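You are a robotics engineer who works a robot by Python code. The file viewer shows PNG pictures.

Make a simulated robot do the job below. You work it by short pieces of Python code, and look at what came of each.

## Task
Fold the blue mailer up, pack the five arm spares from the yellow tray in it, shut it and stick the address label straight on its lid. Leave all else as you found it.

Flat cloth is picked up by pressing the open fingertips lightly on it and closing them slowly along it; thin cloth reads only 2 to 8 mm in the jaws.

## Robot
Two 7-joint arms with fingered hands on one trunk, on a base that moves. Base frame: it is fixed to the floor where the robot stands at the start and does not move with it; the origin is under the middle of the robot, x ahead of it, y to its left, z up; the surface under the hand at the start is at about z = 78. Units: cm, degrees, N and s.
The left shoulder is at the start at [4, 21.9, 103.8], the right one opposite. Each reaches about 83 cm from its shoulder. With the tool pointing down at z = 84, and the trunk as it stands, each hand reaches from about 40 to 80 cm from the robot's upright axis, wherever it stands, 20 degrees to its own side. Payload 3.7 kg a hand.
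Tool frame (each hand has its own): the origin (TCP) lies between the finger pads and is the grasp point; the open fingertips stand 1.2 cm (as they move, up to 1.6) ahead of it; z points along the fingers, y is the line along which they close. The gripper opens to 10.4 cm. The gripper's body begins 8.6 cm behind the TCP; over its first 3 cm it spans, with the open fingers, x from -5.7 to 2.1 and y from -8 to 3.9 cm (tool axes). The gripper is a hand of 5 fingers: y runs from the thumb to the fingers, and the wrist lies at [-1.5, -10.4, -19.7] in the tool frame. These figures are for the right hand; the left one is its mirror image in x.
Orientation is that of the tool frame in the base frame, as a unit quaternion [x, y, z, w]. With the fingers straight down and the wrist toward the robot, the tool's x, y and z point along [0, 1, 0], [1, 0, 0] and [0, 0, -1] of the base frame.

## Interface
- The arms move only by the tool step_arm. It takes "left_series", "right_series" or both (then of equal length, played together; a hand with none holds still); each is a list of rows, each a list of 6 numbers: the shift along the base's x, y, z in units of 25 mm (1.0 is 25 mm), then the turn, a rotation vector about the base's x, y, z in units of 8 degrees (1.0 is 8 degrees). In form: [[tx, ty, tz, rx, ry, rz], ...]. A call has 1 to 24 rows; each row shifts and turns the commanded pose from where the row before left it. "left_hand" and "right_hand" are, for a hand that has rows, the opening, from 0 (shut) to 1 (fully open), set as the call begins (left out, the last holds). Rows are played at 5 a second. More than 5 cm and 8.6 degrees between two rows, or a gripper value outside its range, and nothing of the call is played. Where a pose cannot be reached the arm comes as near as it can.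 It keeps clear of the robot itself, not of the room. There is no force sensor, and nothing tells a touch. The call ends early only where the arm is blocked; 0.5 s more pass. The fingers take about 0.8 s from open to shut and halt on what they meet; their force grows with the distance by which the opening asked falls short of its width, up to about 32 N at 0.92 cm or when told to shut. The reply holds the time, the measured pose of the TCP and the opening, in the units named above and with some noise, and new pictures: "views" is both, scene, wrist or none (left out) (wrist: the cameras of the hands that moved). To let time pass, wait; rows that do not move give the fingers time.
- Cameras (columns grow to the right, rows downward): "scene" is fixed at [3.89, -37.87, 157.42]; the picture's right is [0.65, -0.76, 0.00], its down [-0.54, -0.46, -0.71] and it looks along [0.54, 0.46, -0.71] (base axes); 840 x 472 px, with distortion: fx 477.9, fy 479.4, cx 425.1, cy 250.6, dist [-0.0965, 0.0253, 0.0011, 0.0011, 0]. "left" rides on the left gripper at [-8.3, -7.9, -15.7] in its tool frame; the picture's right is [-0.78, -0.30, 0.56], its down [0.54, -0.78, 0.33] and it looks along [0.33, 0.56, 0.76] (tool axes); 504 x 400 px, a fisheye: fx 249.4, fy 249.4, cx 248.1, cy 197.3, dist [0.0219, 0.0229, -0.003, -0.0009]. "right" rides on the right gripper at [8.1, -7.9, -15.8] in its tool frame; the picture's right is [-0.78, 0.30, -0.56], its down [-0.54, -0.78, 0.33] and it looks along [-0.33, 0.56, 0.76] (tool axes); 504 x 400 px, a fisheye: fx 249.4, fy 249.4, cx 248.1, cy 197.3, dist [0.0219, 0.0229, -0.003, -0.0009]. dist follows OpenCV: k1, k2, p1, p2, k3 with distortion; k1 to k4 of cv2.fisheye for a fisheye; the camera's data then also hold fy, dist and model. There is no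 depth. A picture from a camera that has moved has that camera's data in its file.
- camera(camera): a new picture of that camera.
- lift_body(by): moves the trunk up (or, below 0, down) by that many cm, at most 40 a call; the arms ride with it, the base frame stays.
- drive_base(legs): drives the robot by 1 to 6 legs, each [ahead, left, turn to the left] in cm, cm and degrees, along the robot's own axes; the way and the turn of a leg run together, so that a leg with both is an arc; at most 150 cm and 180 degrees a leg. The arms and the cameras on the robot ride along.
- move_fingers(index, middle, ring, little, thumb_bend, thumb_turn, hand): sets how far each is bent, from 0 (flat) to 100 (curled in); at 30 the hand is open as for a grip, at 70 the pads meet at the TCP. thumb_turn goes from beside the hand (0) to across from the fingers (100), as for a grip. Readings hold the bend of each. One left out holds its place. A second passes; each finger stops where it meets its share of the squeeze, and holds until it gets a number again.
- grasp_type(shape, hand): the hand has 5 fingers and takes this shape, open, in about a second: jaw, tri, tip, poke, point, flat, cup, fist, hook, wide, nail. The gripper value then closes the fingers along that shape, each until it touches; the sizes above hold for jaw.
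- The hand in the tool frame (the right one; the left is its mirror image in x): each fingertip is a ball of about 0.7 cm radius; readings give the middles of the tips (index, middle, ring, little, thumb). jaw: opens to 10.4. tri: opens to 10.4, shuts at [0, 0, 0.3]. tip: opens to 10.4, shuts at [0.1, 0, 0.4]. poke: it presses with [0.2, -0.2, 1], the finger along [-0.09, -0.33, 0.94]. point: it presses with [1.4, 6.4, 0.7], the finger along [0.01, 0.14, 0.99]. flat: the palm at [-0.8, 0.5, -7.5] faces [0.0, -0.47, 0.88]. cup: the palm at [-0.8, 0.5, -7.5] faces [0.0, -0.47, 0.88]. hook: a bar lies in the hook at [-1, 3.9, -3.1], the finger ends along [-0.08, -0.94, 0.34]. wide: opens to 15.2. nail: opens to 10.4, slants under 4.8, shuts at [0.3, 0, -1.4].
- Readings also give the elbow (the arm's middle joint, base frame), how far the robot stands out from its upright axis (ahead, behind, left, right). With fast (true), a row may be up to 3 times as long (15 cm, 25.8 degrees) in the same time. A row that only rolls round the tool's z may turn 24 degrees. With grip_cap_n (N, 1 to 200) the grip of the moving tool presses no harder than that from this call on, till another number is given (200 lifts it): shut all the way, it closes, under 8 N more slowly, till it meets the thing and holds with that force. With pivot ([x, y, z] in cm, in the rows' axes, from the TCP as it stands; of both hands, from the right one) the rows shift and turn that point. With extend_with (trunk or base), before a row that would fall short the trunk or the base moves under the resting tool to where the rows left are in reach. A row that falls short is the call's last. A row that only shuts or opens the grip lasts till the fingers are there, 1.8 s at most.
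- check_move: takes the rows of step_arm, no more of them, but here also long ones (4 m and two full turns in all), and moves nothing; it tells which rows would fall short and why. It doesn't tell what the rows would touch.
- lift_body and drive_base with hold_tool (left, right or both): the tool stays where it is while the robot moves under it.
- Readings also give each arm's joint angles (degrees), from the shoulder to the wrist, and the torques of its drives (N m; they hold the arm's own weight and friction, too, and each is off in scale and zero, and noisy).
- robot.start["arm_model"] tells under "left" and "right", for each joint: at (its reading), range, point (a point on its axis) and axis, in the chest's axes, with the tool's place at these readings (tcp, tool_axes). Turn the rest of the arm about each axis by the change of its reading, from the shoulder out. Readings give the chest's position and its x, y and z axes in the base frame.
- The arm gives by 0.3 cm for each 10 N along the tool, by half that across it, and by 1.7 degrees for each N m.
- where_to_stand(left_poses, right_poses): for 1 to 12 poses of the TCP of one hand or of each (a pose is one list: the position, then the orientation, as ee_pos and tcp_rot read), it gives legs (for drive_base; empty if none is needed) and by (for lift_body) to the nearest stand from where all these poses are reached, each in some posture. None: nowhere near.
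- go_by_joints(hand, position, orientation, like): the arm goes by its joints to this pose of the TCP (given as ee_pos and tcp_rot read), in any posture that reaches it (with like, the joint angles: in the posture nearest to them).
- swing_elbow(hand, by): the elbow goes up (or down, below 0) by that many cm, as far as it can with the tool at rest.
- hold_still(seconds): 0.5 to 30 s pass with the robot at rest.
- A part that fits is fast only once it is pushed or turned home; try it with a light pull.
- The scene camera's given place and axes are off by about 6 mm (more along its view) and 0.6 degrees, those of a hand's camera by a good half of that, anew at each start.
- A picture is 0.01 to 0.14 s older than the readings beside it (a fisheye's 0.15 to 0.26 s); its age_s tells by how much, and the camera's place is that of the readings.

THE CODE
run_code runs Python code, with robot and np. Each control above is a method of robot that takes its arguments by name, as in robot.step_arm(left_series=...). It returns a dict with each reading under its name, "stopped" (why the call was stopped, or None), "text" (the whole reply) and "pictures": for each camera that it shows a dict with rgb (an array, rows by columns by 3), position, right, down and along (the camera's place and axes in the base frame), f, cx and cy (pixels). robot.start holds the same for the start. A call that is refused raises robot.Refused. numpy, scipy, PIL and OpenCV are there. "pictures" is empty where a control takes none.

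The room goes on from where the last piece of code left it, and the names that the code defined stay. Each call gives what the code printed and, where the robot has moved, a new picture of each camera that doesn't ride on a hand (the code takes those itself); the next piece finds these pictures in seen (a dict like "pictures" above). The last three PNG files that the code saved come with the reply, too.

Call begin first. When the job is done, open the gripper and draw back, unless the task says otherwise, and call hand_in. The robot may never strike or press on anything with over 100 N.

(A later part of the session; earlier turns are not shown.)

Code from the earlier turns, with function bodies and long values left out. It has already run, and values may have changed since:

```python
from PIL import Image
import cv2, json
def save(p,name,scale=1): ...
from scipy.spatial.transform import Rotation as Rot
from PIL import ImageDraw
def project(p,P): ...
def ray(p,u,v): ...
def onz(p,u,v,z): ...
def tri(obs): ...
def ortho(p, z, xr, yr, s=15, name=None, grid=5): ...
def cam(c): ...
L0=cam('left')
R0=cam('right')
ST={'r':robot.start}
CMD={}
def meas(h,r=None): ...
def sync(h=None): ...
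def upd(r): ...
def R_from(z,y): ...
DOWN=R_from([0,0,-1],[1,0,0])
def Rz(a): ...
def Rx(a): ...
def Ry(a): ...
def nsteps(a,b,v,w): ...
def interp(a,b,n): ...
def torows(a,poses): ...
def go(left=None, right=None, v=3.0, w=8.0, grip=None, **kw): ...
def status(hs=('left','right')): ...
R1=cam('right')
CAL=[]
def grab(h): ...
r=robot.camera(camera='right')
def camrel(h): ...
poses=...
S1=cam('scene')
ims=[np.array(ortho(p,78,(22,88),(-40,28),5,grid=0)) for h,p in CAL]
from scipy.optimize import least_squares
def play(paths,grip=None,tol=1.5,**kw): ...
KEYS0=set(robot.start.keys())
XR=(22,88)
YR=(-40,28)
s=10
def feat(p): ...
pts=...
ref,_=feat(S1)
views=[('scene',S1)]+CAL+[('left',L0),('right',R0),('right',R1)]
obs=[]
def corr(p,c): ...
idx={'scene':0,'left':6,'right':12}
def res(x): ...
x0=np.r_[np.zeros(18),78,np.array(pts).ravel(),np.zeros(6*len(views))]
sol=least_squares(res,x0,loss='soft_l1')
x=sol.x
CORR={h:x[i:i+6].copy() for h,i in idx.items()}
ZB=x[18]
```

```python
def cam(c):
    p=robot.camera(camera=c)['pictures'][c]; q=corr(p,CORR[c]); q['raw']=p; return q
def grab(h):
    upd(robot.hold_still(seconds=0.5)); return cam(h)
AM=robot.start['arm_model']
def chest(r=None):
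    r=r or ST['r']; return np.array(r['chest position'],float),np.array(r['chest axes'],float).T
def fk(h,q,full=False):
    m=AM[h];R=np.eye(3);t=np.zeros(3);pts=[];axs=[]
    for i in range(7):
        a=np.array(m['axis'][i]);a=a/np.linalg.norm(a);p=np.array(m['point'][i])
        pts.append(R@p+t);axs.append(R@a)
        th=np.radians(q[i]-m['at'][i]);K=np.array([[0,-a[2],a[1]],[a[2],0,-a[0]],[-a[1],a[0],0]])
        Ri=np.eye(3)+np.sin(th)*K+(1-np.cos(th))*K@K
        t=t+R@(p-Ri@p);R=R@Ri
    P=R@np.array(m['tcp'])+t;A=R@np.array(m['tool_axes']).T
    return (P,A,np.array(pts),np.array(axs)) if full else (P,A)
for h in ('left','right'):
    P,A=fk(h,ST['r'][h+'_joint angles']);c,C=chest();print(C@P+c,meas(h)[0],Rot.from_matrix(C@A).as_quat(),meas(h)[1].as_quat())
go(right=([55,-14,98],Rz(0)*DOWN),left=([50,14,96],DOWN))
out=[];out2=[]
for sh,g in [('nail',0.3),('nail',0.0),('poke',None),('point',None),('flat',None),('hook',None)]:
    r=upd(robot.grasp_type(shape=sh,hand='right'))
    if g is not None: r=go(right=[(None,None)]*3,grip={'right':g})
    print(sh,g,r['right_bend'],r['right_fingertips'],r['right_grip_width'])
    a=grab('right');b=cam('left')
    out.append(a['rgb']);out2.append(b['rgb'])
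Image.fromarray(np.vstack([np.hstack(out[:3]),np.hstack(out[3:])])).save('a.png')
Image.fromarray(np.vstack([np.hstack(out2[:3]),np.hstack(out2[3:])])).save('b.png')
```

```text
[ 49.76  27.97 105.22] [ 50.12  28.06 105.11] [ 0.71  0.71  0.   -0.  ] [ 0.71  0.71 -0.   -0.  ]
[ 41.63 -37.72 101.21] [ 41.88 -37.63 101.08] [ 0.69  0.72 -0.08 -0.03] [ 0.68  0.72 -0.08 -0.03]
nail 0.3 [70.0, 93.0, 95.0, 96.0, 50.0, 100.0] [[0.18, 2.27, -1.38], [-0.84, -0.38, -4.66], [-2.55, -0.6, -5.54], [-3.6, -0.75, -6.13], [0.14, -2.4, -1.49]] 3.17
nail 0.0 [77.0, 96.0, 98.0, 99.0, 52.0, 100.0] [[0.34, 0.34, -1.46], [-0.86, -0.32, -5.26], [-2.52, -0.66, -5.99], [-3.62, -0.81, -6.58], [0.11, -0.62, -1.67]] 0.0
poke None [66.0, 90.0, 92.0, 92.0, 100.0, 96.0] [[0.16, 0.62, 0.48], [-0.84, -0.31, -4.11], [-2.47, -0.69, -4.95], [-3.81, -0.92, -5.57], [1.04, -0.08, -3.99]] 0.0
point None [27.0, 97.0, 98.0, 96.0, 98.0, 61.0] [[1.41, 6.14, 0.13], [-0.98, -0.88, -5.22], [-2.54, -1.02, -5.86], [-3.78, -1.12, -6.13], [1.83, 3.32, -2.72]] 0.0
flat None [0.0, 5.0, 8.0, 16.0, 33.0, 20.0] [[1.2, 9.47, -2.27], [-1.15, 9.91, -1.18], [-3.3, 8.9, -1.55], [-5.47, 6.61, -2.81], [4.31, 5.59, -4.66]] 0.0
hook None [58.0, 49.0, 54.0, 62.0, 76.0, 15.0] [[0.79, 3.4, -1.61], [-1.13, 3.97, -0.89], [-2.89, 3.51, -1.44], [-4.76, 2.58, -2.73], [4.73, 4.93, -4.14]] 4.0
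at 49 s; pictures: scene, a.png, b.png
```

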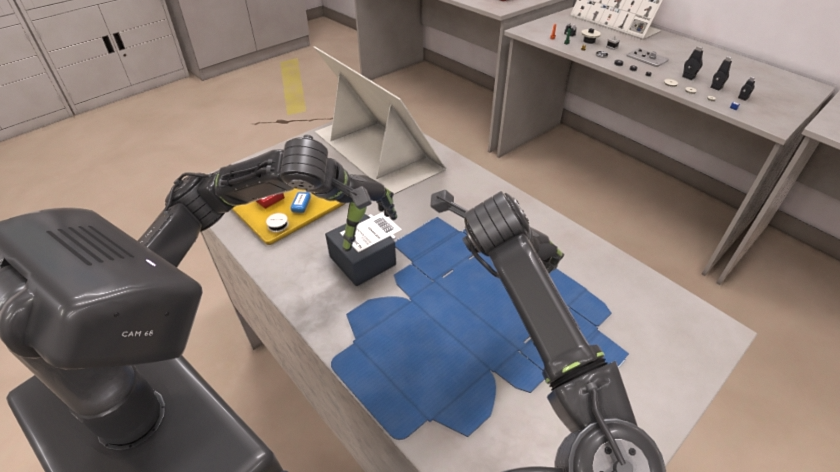

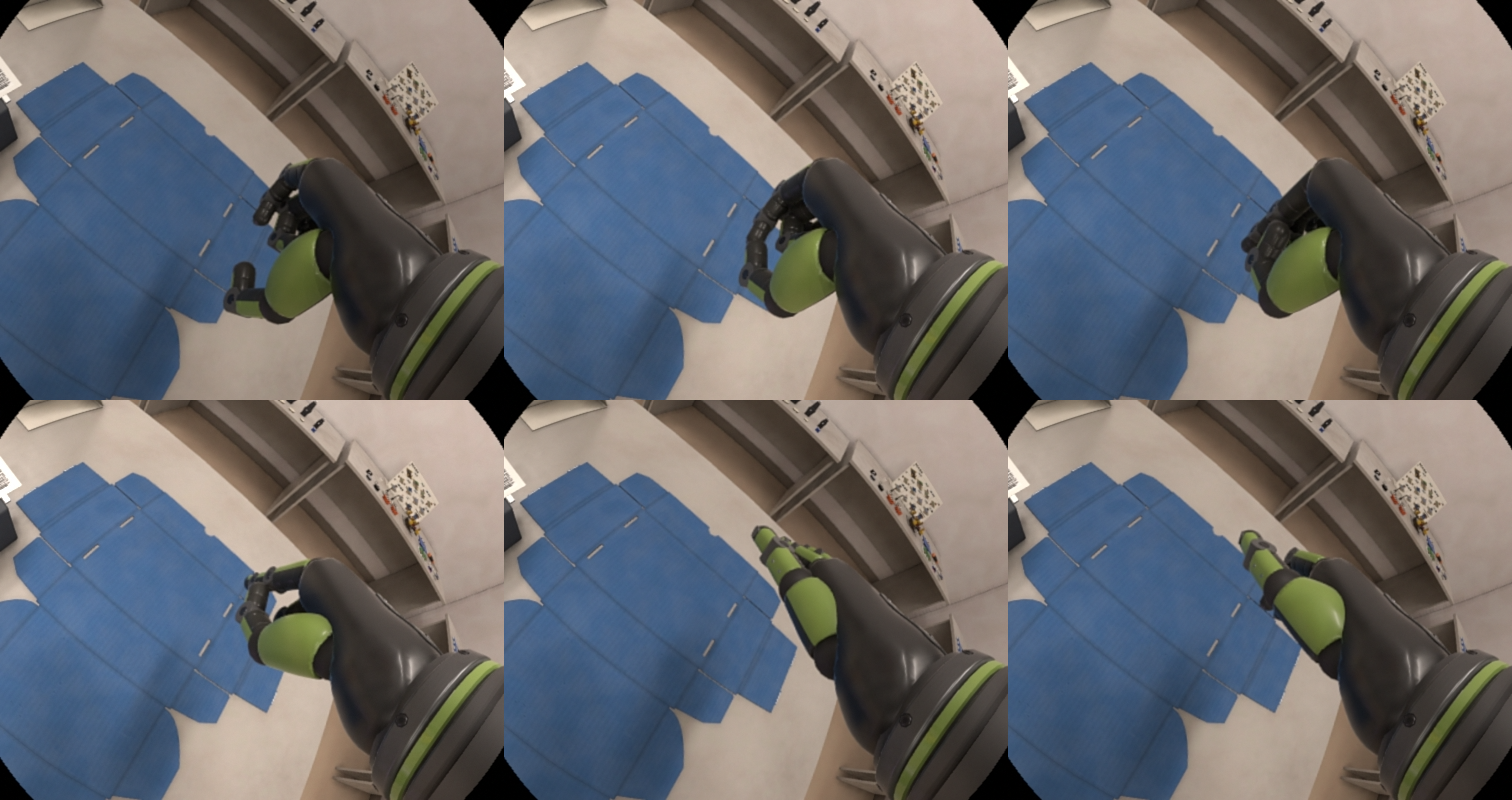

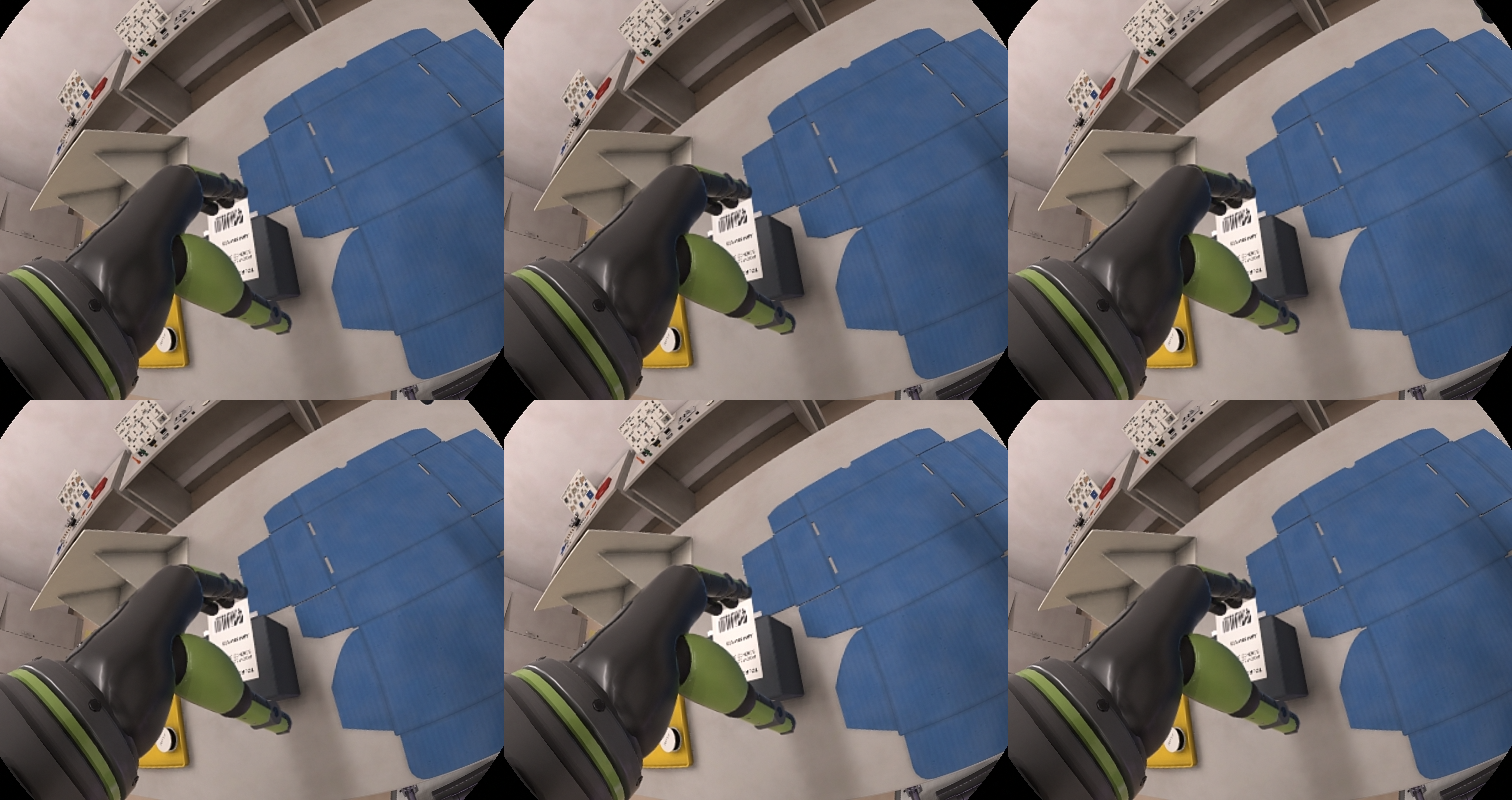

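```python
def ik(h,pos,R,q0=None,ch=None,margin=3,wq=0.01):
    c,C=ch or chest(); q0=np.array(ST['r'][h+'_joint angles'] if q0 is None else q0,float)
    lo,hi=np.array(AM[h]['range']).T; lo=lo+margin;hi=hi-margin
    Pt=C.T@(np.array(pos,float)-c);At=C.T@R.as_matrix()
    q=np.clip(q0,lo,hi)
    for it in range(60):
        P,A,pts,axs=fk(h,q,True)
        e=np.r_[Pt-P,20*Rot.from_matrix(At@A.T).as_rotvec()]
        if np.linalg.norm(e)<0.02: break
        J=np.vstack([np.cross(axs,P-pts).T,20*axs.T])*np.pi/180
        wgt=np.ones(7)
        for _ in range(3):
            Jw=J*wgt;dq=wgt*(Jw.T@np.linalg.solve(Jw@Jw.T+0.002*np.eye(6),e))
            hit=((q<=lo+1e-6)&(dq<0))|((q>=hi-1e-6)&(dq>0))
            if not hit.any(): break
            wgt[hit]=0
        dq*=min(1,15/max(np.abs(dq).max(),1e-9)); q=np.clip(q+dq,lo,hi)
    P,A,pts,axs=fk(h,q,True)
    return q,np.linalg.norm(Pt-P),np.degrees(Rot.from_matrix(At@A.T).magnitude()),(C@pts.T).T+c
def view(p,target,fov=20,n=500,up=(0,0,1)):
    # pinhole close-up around a point
    a=np.array(target,float)-p['position'];a/=np.linalg.norm(a);r=np.cross(a,up);r/=np.linalg.norm(r);d=np.cross(a,r)
    t=np.tan(np.radians(fov/2));U,V=np.meshgrid(np.linspace(-t,t,n),np.linspace(-t,t,n))
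    uv=project(p,p['position']+a+U[...,None]*r+V[...,None]*d).astype(np.float32)
    return cv2.remap(p['rgb'],uv[...,0],uv[...,1],cv2.INTER_CUBIC)
def tips(h,r=None):
    r=r or ST['r'];p,R=meas(h,r);return p+R.apply(np.array(r[h+'_fingertips']))
CAMP={'left':np.array([-8.3,-7.9,-15.7]),'right':np.array([8.1,-7.9,-15.8])}
CAMA={'left':np.array([.33,.56,.76]),'right':np.array([-.33,.56,.76])}
Rl=Rx(-75)*Rz(-10)*DOWN
print(Rl.apply(CAMA['left']),Rl.apply(CAMP['left']))
pl=np.array([52,3,100.])
print(ik('left',pl,Rl)[:3])
go(right=([55,-14,104],None))
go(left=[([50,14,104],None),(pl,Rl)]);status()
out=[]
for sh,g in [('nail',0.3),('nail',0.0),('poke',None),('point',None),('flat',None),('jaw',0.3)]:
    r=upd(robot.grasp_type(shape=sh,hand='right'))
    if g is not None: r=go(right=[(None,None)]*3,grip={'right':g})
    b=grab('left')
    out.append(view(b,meas('right')[0]+[1,0,4],45))
Image.fromarray(np.vstack([np.hstack(out[:3]),np.hstack(out[3:])])).save('a.png')
save(b,'b.png',2)
```

```text
[ 0.61 -0.68 -0.42] [-9.22 13.4  10.63]
(array([ 44.47,  36.76, -32.1 , 110.57,  71.82, -39.55,  63.99]), np.float64(0.0021363160852853683), np.float64(0.014753787013923643))
left pos [ 52.     2.97 100.03] err [ 0.   -0.03  0.03] rerr [ 0.1  0.1 -0.2] q [52.2, 43.8, -43.7, 111.1, 73.0, -30.9, 70.0] elb [23.84, 42.74, 90.71] w 10.34 bend [30.0, 30.0, 30.0, 30.0, 30.0, 97.0]
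right pos [ 55.01 -13.86 104.17] err [0.01 0.14 0.17] rerr [-0.1  0.1 -0. ] q [106.5, 34.3, -75.7, 91.5, -106.8, 92.7, -125.3] elb [29.89, -38.34, 112.32] w 4.0 bend [59.0, 53.0, 58.0, 68.0, 76.0, 13.0]
at 72 s; pictures: scene, a.png, b.png
```

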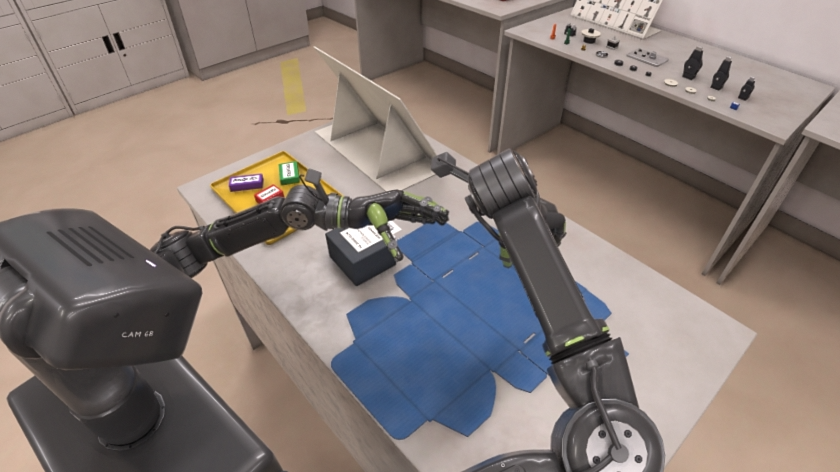

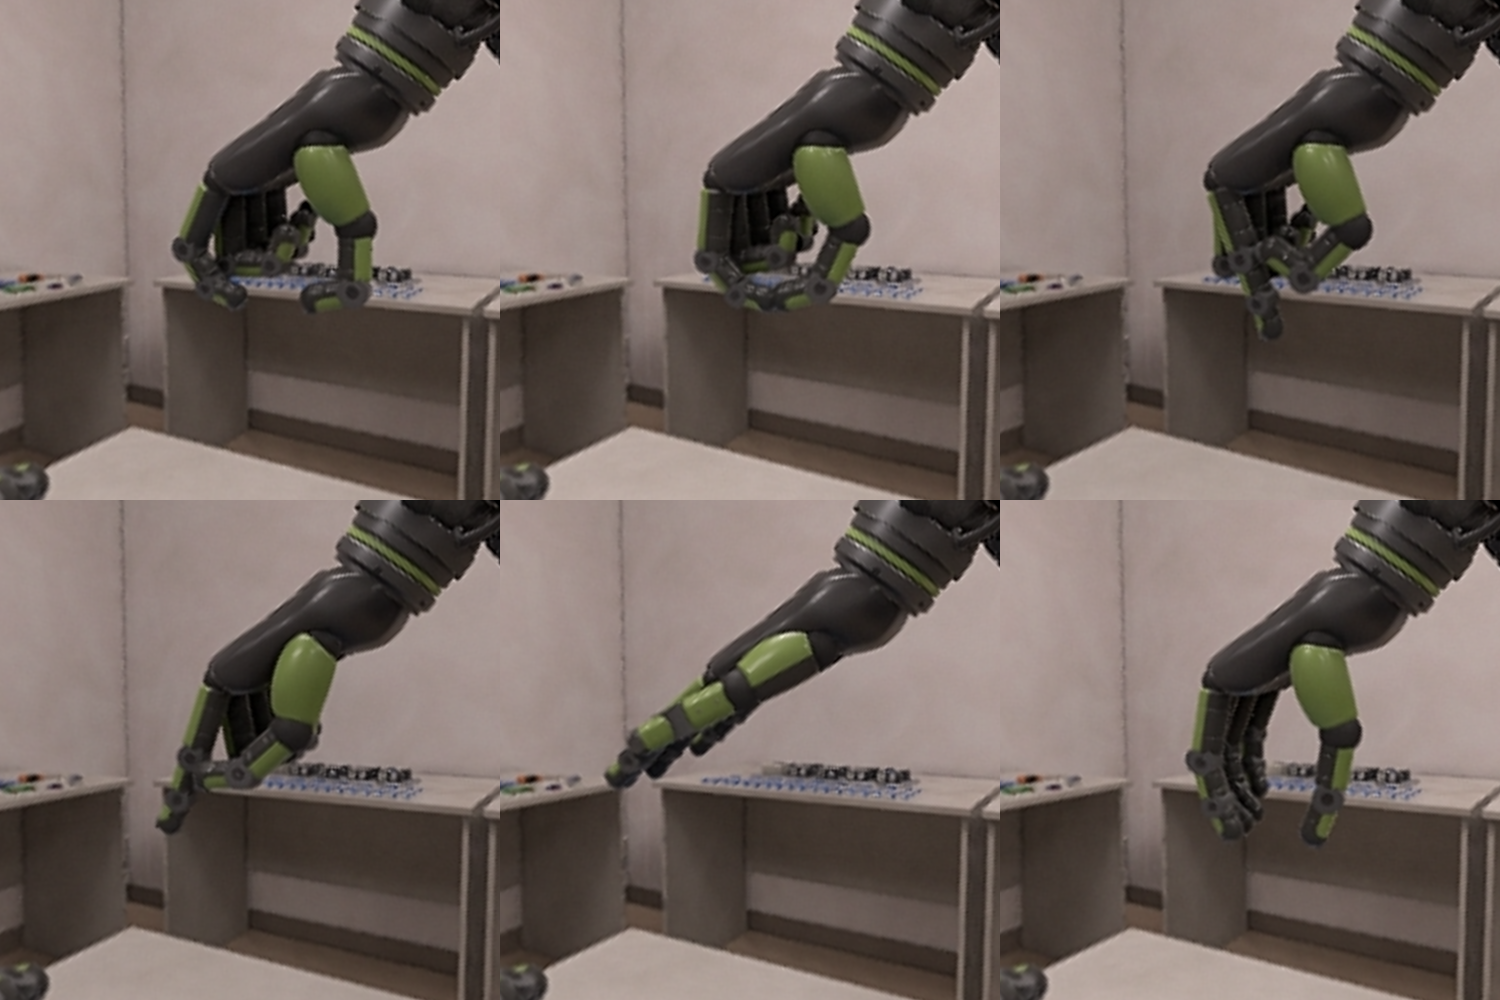

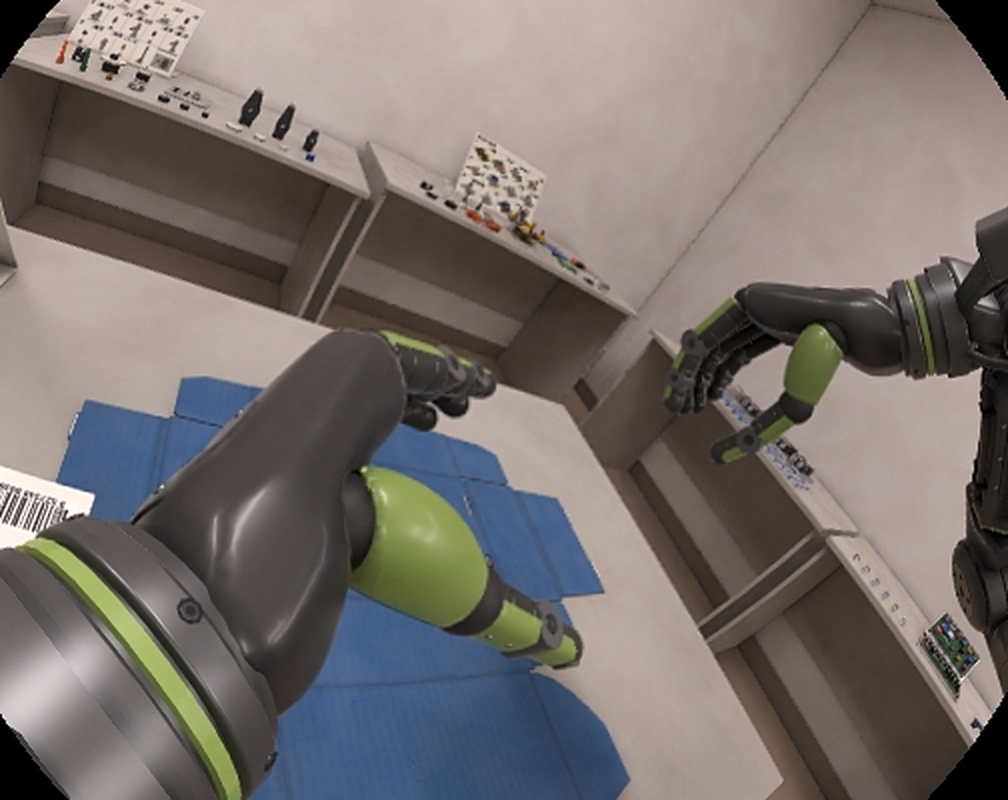

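```python
go(left=[([50,18,106],Rx(-30)*DOWN),([50,25,106],DOWN)],right=([55,-25,112],None))
q=np.array(ST['r']['right_joint angles']);print(q)
ql=q.copy();ql[4]+=180;ql[5]*=-1;ql[6]+=180
p,R=meas('right')
r=upd(robot.go_by_joints(hand='right',position=list(p),orientation=list(R.as_quat()),like=list(ql)));sync('right');status()
r=upd(robot.drive_base(legs=[[-10,-6,-7]]));sync();print(r['text'])
print({k:v for k,v in r['pictures']['scene'].items() if k!='rgb'})
```

```text
[ 113.4   42.4  -71.7   80.4 -101.4   97.1 -144.3]
left pos [ 50.04  24.99 106.14] err [ 0.04 -0.01  0.14] rerr [0.3 0.  0.2] q [99.2, 49.8, -58.5, 100.9, 73.8, -102.4, 44.4] elb [25.35, 45.11, 108.49] w 10.34 bend [30.0, 30.0, 30.0, 30.0, 30.0, 97.0]
right pos [ 54.89 -24.9  112.1 ] err [0. 0. 0.] rerr [0. 0. 0.] q [118.5, 42.7, -79.6, 79.6, 83.0, -93.7, 35.9] elb [25.33, -41.97, 115.62] w 3.09 bend [58.0, 58.0, 58.0, 58.0, 58.0, 100.0]
t: 82.3
left_ee_pos: [42.34, 13.28, 106.22]
left_tcp_rot: [0.747, 0.665, 0.003, -0.001]
left_grip_width: 10.34
left_shape: jaw
left_bend: [30.0, 30.0, 30.0, 30.0, 30.0, 97.0]
left_fingertips: [[-0.56, 5.75, 0.27], [1.16, 5.94, 0.36], [2.84, 5.89, -0.06], [4.33, 5.65, -1.87], [0.01, -5.88, 0.24]]
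left_joint angles: [99.2, 49.8, -58.5, 100.8, 73.8, -102.3, 44.4]
left_joint torques: [12.44, -0.49, 6.01, 0.68, -0.7, 0.53, -0.17]
left_elbow: [20.38, 36.65, 108.2]
right_ee_pos: [41.13, -36.83, 112.13]
right_tcp_rot: [0.748, 0.663, -0.002, -0.001]
right_grip_width: 3.09
right_shape: jaw
right_bend: [58.0, 58.0, 58.0, 58.0, 58.0, 100.0]
right_fingertips: [[0.58, 2.22, 0.36], [-1.19, 2.32, 0.42], [-2.67, 2.34, 0.0], [-4.39, 2.61, -1.22], [-0.02, -2.45, 0.3]]
right_joint angles: [118.4, 42.9, -79.5, 79.8, 83.0, -93.4, 36.0]
right_joint torques: [10.1, -2.26, 5.2, -1.56, -0.54, 0.43, 0.12]
right_elbow: [9.8, -50.44, 115.84]
trunk travel left (down, up): [-27.5, 19.6]
robot x, y, heading: [-10.43, -5.54, -7.1]
stands out: [61.0, 40.9, 52.8, 49.1]
chest position: [-10.13, -5.41, 103.8]
chest axes: [[0.9925, -0.122, -0.0016], [0.122, 0.9925, -0.0001], [0.0016, -0.0001, 1.0]]
{'position': array([  3.89, -37.87, 157.42]), 'right': array([ 0.65, -0.76,  0.  ]), 'down': array([-0.54, -0.46, -0.71]), 'along': array([ 0.54,  0.46, -0.71]), 'f': 477.9, 'cx': 425.1, 'cy': 250.6, 'fy': 479.4, 'dist': array([-0.1 ,  0.03,  0.  ,  0.  ,  0.  ]), 'model': 'radial', 'age_s': 0.036}
at 82 s; pictures: scene
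```

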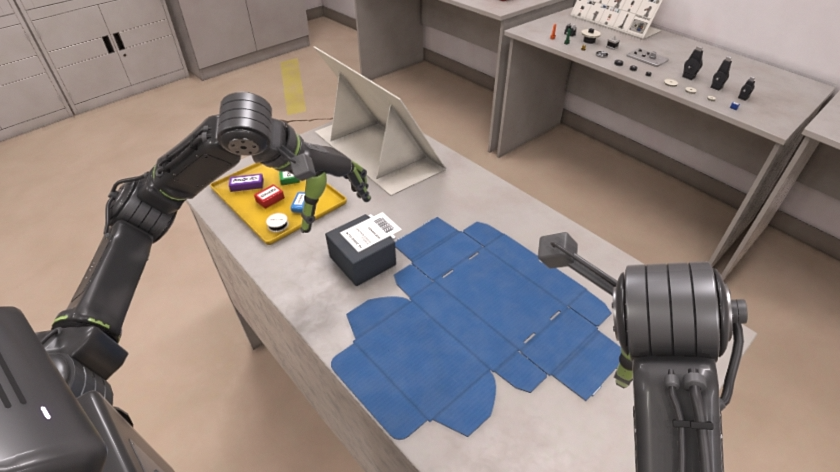

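```python
def orthoF(p,F,z,xr,yr,s=15,name=None,grid=5,rgb=None):
    # F=(x0,y0,deg): local a axis (up in picture), local b axis (left in picture)
    xs=np.arange(xr[1],xr[0],-1/s); ys=np.arange(yr[1],yr[0],-1/s)
    A,B=np.meshgrid(xs,ys,indexing='ij');c,s_=np.cos(np.radians(F[2])),np.sin(np.radians(F[2]))
    uv=project(p,np.stack([F[0]+c*A-s_*B,F[1]+s_*A+c*B,np.full_like(A,z)],-1)).astype(np.float32)
    im=Image.fromarray(cv2.remap(p['rgb'] if rgb is None else rgb,uv[...,0],uv[...,1],cv2.INTER_CUBIC)); d=ImageDraw.Draw(im,'RGBA')
    if grid:
        for x in np.arange(np.ceil(xr[0]/grid)*grid,xr[1],grid):
            v=(xr[1]-x)*s; d.line([(0,v),(im.width,v)],fill=(255,255,0,60)); d.text((2,v+1),'%g'%x,fill=(255,0,0,255))
        for y in np.arange(np.ceil(yr[0]/grid)*grid,yr[1],grid):
            u=(yr[1]-y)*s; d.line([(u,0),(u,im.height)],fill=(255,255,0,60)); d.text((u+2,2),'%g'%y,fill=(255,0,0,255))
    if name: im.save(name)
    return im
PP=x[19:19+2*len(pts)].reshape(-1,2)
c0=PP[:4].mean(0); d=(PP[0]+PP[1]-PP[2]-PP[3]);ang=np.degrees(np.arctan2(-d[0],d[1]));print(c0,ang,np.linalg.norm(d)/2)
F=(c0[0],c0[1],ang)
Sc=corr(S1,CORR['scene'])
orthoF(Sc,F,ZB,(-40,18),(-30,30),20,'a.png')
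orthoF(corr(CAL[2][1],CORR['right']),F,ZB,(-40,18),(-30,30),20,'b.png')
orthoF(corr(CAL[7][1],CORR['left']),F,ZB,(-40,18),(-30,30),20,'c.png')
```

```text
[66.42 -6.72] -7.896103474438949 23.45403116633936
at 82 s; pictures: a.png, b.png, c.png
```

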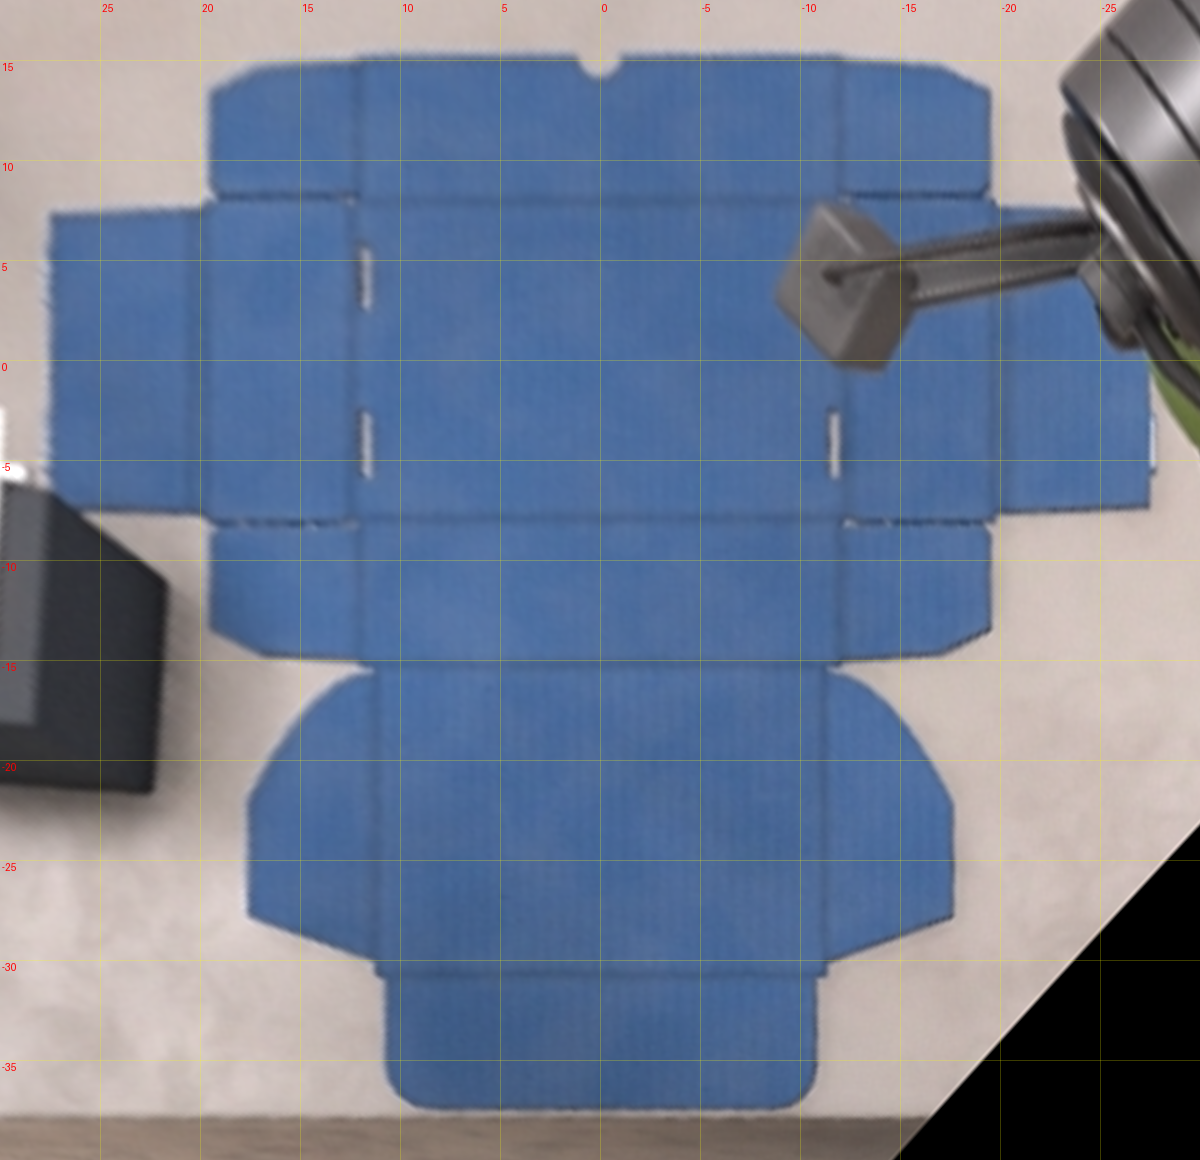

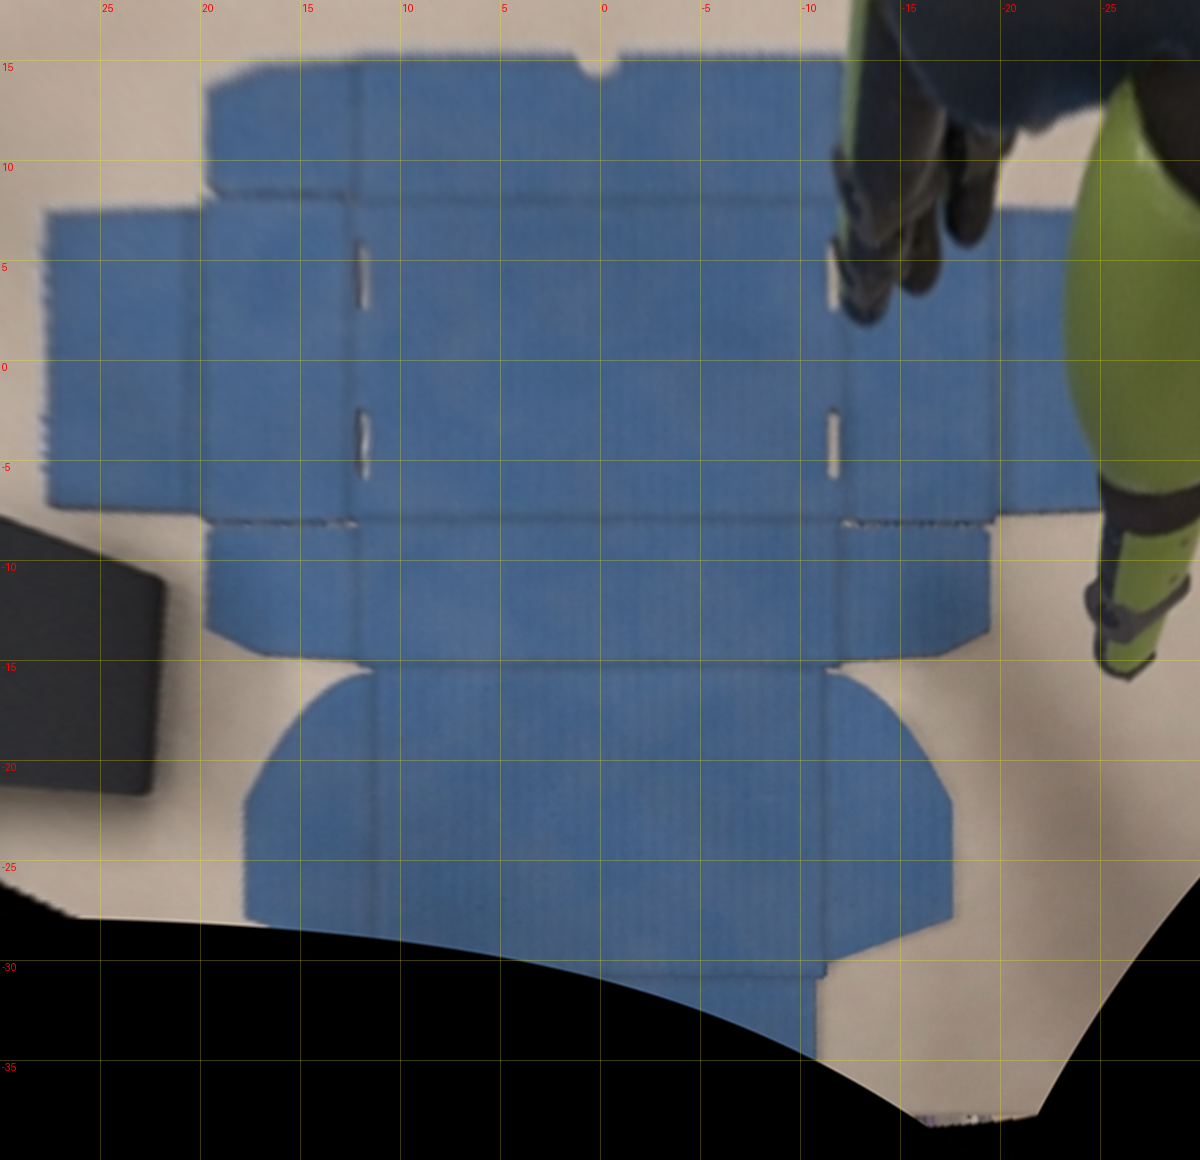

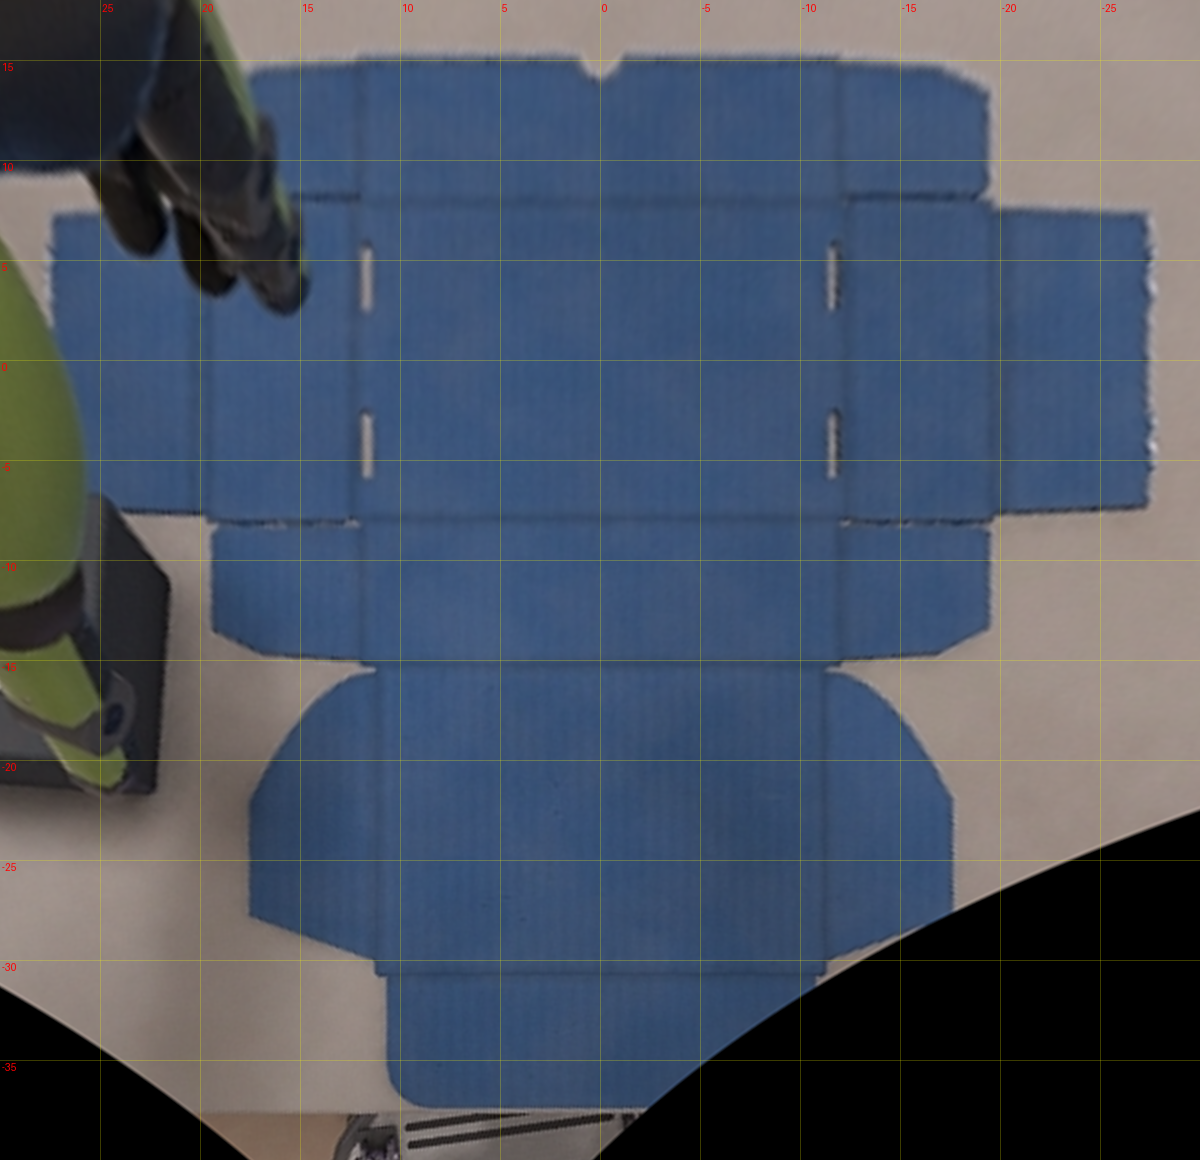

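```python
T0=F
def W(a,b,z,F=None):
    F=F or T0;c,s_=np.cos(np.radians(F[2])),np.sin(np.radians(F[2]))
    return np.array([F[0]+c*a-s_*b,F[1]+s_*a+c*b,z],float)
def loc(P,F=None):
    F=F or T0;P=np.asarray(P,float);c,s_=np.cos(np.radians(F[2])),np.sin(np.radians(F[2]))
    dx=P[...,0]-F[0];dy=P[...,1]-F[1]
    return np.stack([c*dx+s_*dy,-s_*dx+c*dy,P[...,2]],-1)
def ori(yaw=0,pitch=0,roll=0,F=None):
    # yaw about z from table's a axis; pitch>0 swings the fingers forward (wrist lower); roll about heading
    F=F or T0
    return Rz(F[2]+yaw)*Rx(roll)*Ry(-pitch)*DOWN
def jac(h,q):
    P,A,pts,axs=fk(h,q,True);c,C=chest()
    return np.vstack([C@(np.cross(axs,P-pts).T)/100,C@axs.T])
def rd(h,n=1):
    rs=[upd(robot.hold_still(seconds=0.5)) for i in range(n)]
    return np.mean([r[h+'_ee_pos'] for r in rs],0),np.mean([r[h+'_joint torques'] for r in rs],0),np.mean([tips(h,r) for r in rs],0)
Rl=ori(-45)
go(left=[(W(-22,5,100),Rl),(W(-22,5,82),Rl)],grip={'left':0.7});status(['left'])
t0=None
for z in [80,79.5,79.2,79.0,78.8,78.6,78.4]:
    go(left=(W(-22,5,z),None));p,t,tp=rd('left',3)
    if t0 is None: t0=t
    J=jac('left',ST['r']['left_joint angles']);f=np.linalg.lstsq(J[:3].T,t-t0,rcond=None)[0]
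    print(z,(p-CMD['left'][0]).round(2),'F',f.round(1),(t-t0).round(2),tp[:,2].round(2),ST['r']['left_bend'])
```

```text
left pos [45.51  1.28 81.91] err [ 0.19  0.03 -0.09] rerr [ 0.3  0.1 -0.3] q [69.1, 41.9, -63.5, 94.8, 74.2, -66.1, 1.5] elb [22.15, 32.92, 95.73] w 7.34 bend [42.0, 42.0, 42.0, 43.0, 41.0, 99.0]
80 [ 0.13  0.1  -0.21] F [0. 0. 0.] [0. 0. 0. 0. 0. 0. 0.] [79.36 79.31 79.83 81.08 79.55] [42.0, 42.0, 42.0, 43.0, 41.0, 99.0]
79.5 [-0.04  0.09  0.07] F [-0.5  0.3 -3.2] [-1.9   0.22 -1.16 -0.26 -0.06 -0.4  -0.03] [79.16 79.12 79.63 80.89 79.32] [42.0, 42.0, 42.0, 43.0, 41.0, 99.0]
79.2 [-0.01  0.07  0.35] F [ 0.9  0.3 -7.8] [-3.72  0.56 -2.88 -1.26 -0.29 -0.84 -0.06] [79.18 79.14 79.65 80.91 79.2 ] [42.0, 42.0, 42.0, 43.0, 42.0, 99.0]
79.0 [ 0.04 -0.    0.49] F [  2.8  -1.2 -11.4] [-4.88  0.04 -4.13 -1.84 -0.42 -0.89 -0.11] [79.11 79.07 79.58 80.84 79.19] [42.0, 42.0, 42.0, 43.0, 42.0, 99.0]
78.8 [0.04 0.   0.7 ] F [  2.8  -1.3 -12.5] [-5.26 -0.01 -4.81 -1.95 -0.42 -1.   -0.09] [79.15 79.12 79.63 80.89 79.15] [42.0, 42.0, 42.0, 43.0, 42.0, 99.0]
78.6 [ 0.06 -0.02  0.89] F [  1.5  -1.1 -15.1] [-7.    0.12 -5.94 -1.87 -0.38 -1.34 -0.12] [79.14 79.15 79.62 80.88 79.15] [42.0, 42.0, 42.0, 43.0, 42.0, 99.0]
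78.4 [0.06 0.01 1.09] F [  1.6  -1.7 -18.9] [-8.95 -0.05 -7.45 -2.16 -0.27 -1.45 -0.2 ] [79.11 79.25 79.57 80.81 79.18] [45.0, 43.0, 42.0, 43.0, 42.0, 99.0]
at 100 s; pictures: scene
```

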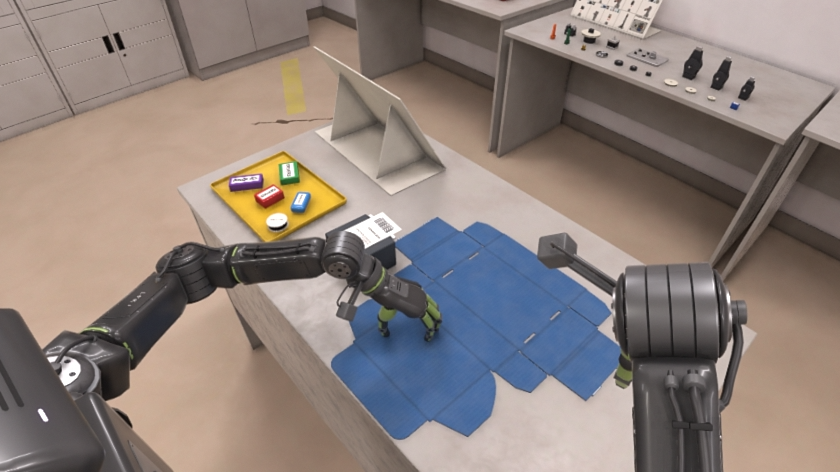

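```python
go(left=(W(-22,5,82),None))
def res2(xx):
    return np.r_[res(xx),(xx[18]-78.3)/0.02]
sol2=least_squares(res2,x,loss='soft_l1');x2=sol2.x
print(x2[:18].reshape(3,6),x2[18],np.sqrt(np.mean(sol2.fun[:2*len(obs)]**2))*0.4)
PP=x2[19:19+2*len(pts)].reshape(-1,2)
c0=PP[:4].mean(0); d=(PP[0]+PP[1]-PP[2]-PP[3]);ang=np.degrees(np.arctan2(-d[0],d[1]));print(c0,ang,np.linalg.norm(d)/2)
Rr=ori(75)
go(right=[(W(-25,-28,100),ori(30)),(W(-25,-22,90),Rr)]);status(['right'])
upd(robot.grasp_type(shape='nail',hand='right'))
for g in [1,0.8,0.6,0.45,0.3,0.15]:
    r=go(right=[(None,None)]*3,grip={'right':g});print(g,r['right_bend'],r['right_fingertips'])
r=go(right=[(None,None)]*3,grip={'right':0.45})
for i in [60,45,30,10,0]:
    r=upd(robot.move_fingers(index=i,hand='right'));print(i,r['right_bend'],r['right_fingertips'])
save(grab('right'),'a.png',2);save(cam('left'),'b.png',2)
```

```text
[[ 0.13 -0.58  1.48  0.25  0.45  0.23]
 [-0.21 -0.78 -0.37  0.02  0.02 -0.22]
 [ 0.07 -0.21 -0.06  0.23  0.1  -0.27]] 78.29456535895154 0.725384096488385
[66.42 -6.67] -7.893117228000486 23.41455286981106
right pos [ 38.69 -24.95  89.96] err [ 0.05  0.13 -0.04] rerr [ 0.2 -0.  -0.1] q [87.4, 44.7, -75.0, 90.3, 106.2, -70.4, -30.1] elb [12.08, -50.94, 103.2] w 3.09 bend [58.0, 58.0, 58.0, 58.0, 58.0, 100.0]
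1 [30.0, 93.0, 95.0, 96.0, 33.0, 97.0] [[0.07, 5.85, 0.19], [-0.91, -0.39, -4.67], [-2.48, -0.71, -5.44], [-3.53, -0.88, -6.21], [0.04, -5.9, 0.28]]
0.8 [38.0, 93.0, 95.0, 96.0, 37.0, 98.0] [[0.01, 4.78, 0.39], [-0.93, -0.36, -4.77], [-2.48, -0.71, -5.44], [-3.53, -0.88, -6.21], [-0.08, -5.0, 0.22]]
0.6 [49.0, 93.0, 95.0, 96.0, 38.0, 100.0] [[-0.01, 3.82, -0.23], [-0.93, -0.36, -4.77], [-2.48, -0.71, -5.44], [-3.53, -0.88, -6.21], [-0.02, -4.0, -0.37]]
0.45 [61.0, 93.0, 95.0, 96.0, 39.0, 100.0] [[0.08, 3.1, -1.4], [-0.84, -0.37, -4.67], [-2.48, -0.71, -5.44], [-3.7, -0.76, -6.16], [0.1, -3.07, -1.4]]
0.3 [70.0, 93.0, 95.0, 96.0, 50.0, 100.0] [[0.21, 2.36, -1.34], [-0.84, -0.37, -4.67], [-2.48, -0.71, -5.44], [-3.67, -0.93, -6.19], [0.17, -2.39, -1.55]]
0.15 [73.0, 93.0, 95.0, 96.0, 50.0, 100.0] [[0.31, 1.56, -1.3], [-0.84, -0.37, -4.67], [-2.48, -0.71, -5.44], [-3.64, -0.88, -6.11], [0.32, -1.55, -1.47]]
60 [72.0, 93.0, 95.0, 96.0, 39.0, 100.0] [[0.45, 0.9, -0.45], [-0.84, -0.37, -4.67], [-2.48, -0.71, -5.44], [-3.64, -0.88, -6.11], [0.12, -3.12, -1.43]]
45 [45.0, 93.0, 95.0, 96.0, 39.0, 100.0] [[0.61, 4.01, 0.38], [-0.84, -0.37, -4.67], [-2.48, -0.71, -5.44], [-3.64, -0.88, -6.11], [0.12, -3.12, -1.43]]
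30 [32.0, 93.0, 95.0, 96.0, 39.0, 100.0] [[0.62, 5.56, 0.4], [-0.84, -0.37, -4.67], [-2.48, -0.71, -5.44], [-3.64, -0.88, -6.11], [0.12, -3.12, -1.43]]
10 [17.0, 93.0, 95.0, 96.0, 39.0, 100.0] [[0.93, 7.59, -0.52], [-0.84, -0.37, -4.67], [-2.48, -0.71, -5.44], [-3.64, -0.88, -6.11], [0.12, -3.12, -1.43]]
0 [0.0, 93.0, 95.0, 96.0, 39.0, 100.0] [[1.08, 9.52, -2.3], [-0.84, -0.37, -4.67], [-2.48, -0.71, -5.44], [-3.64, -0.88, -6.11], [0.12, -3.12, -1.43]]
at 119 s; pictures: scene, a.png, b.png
```

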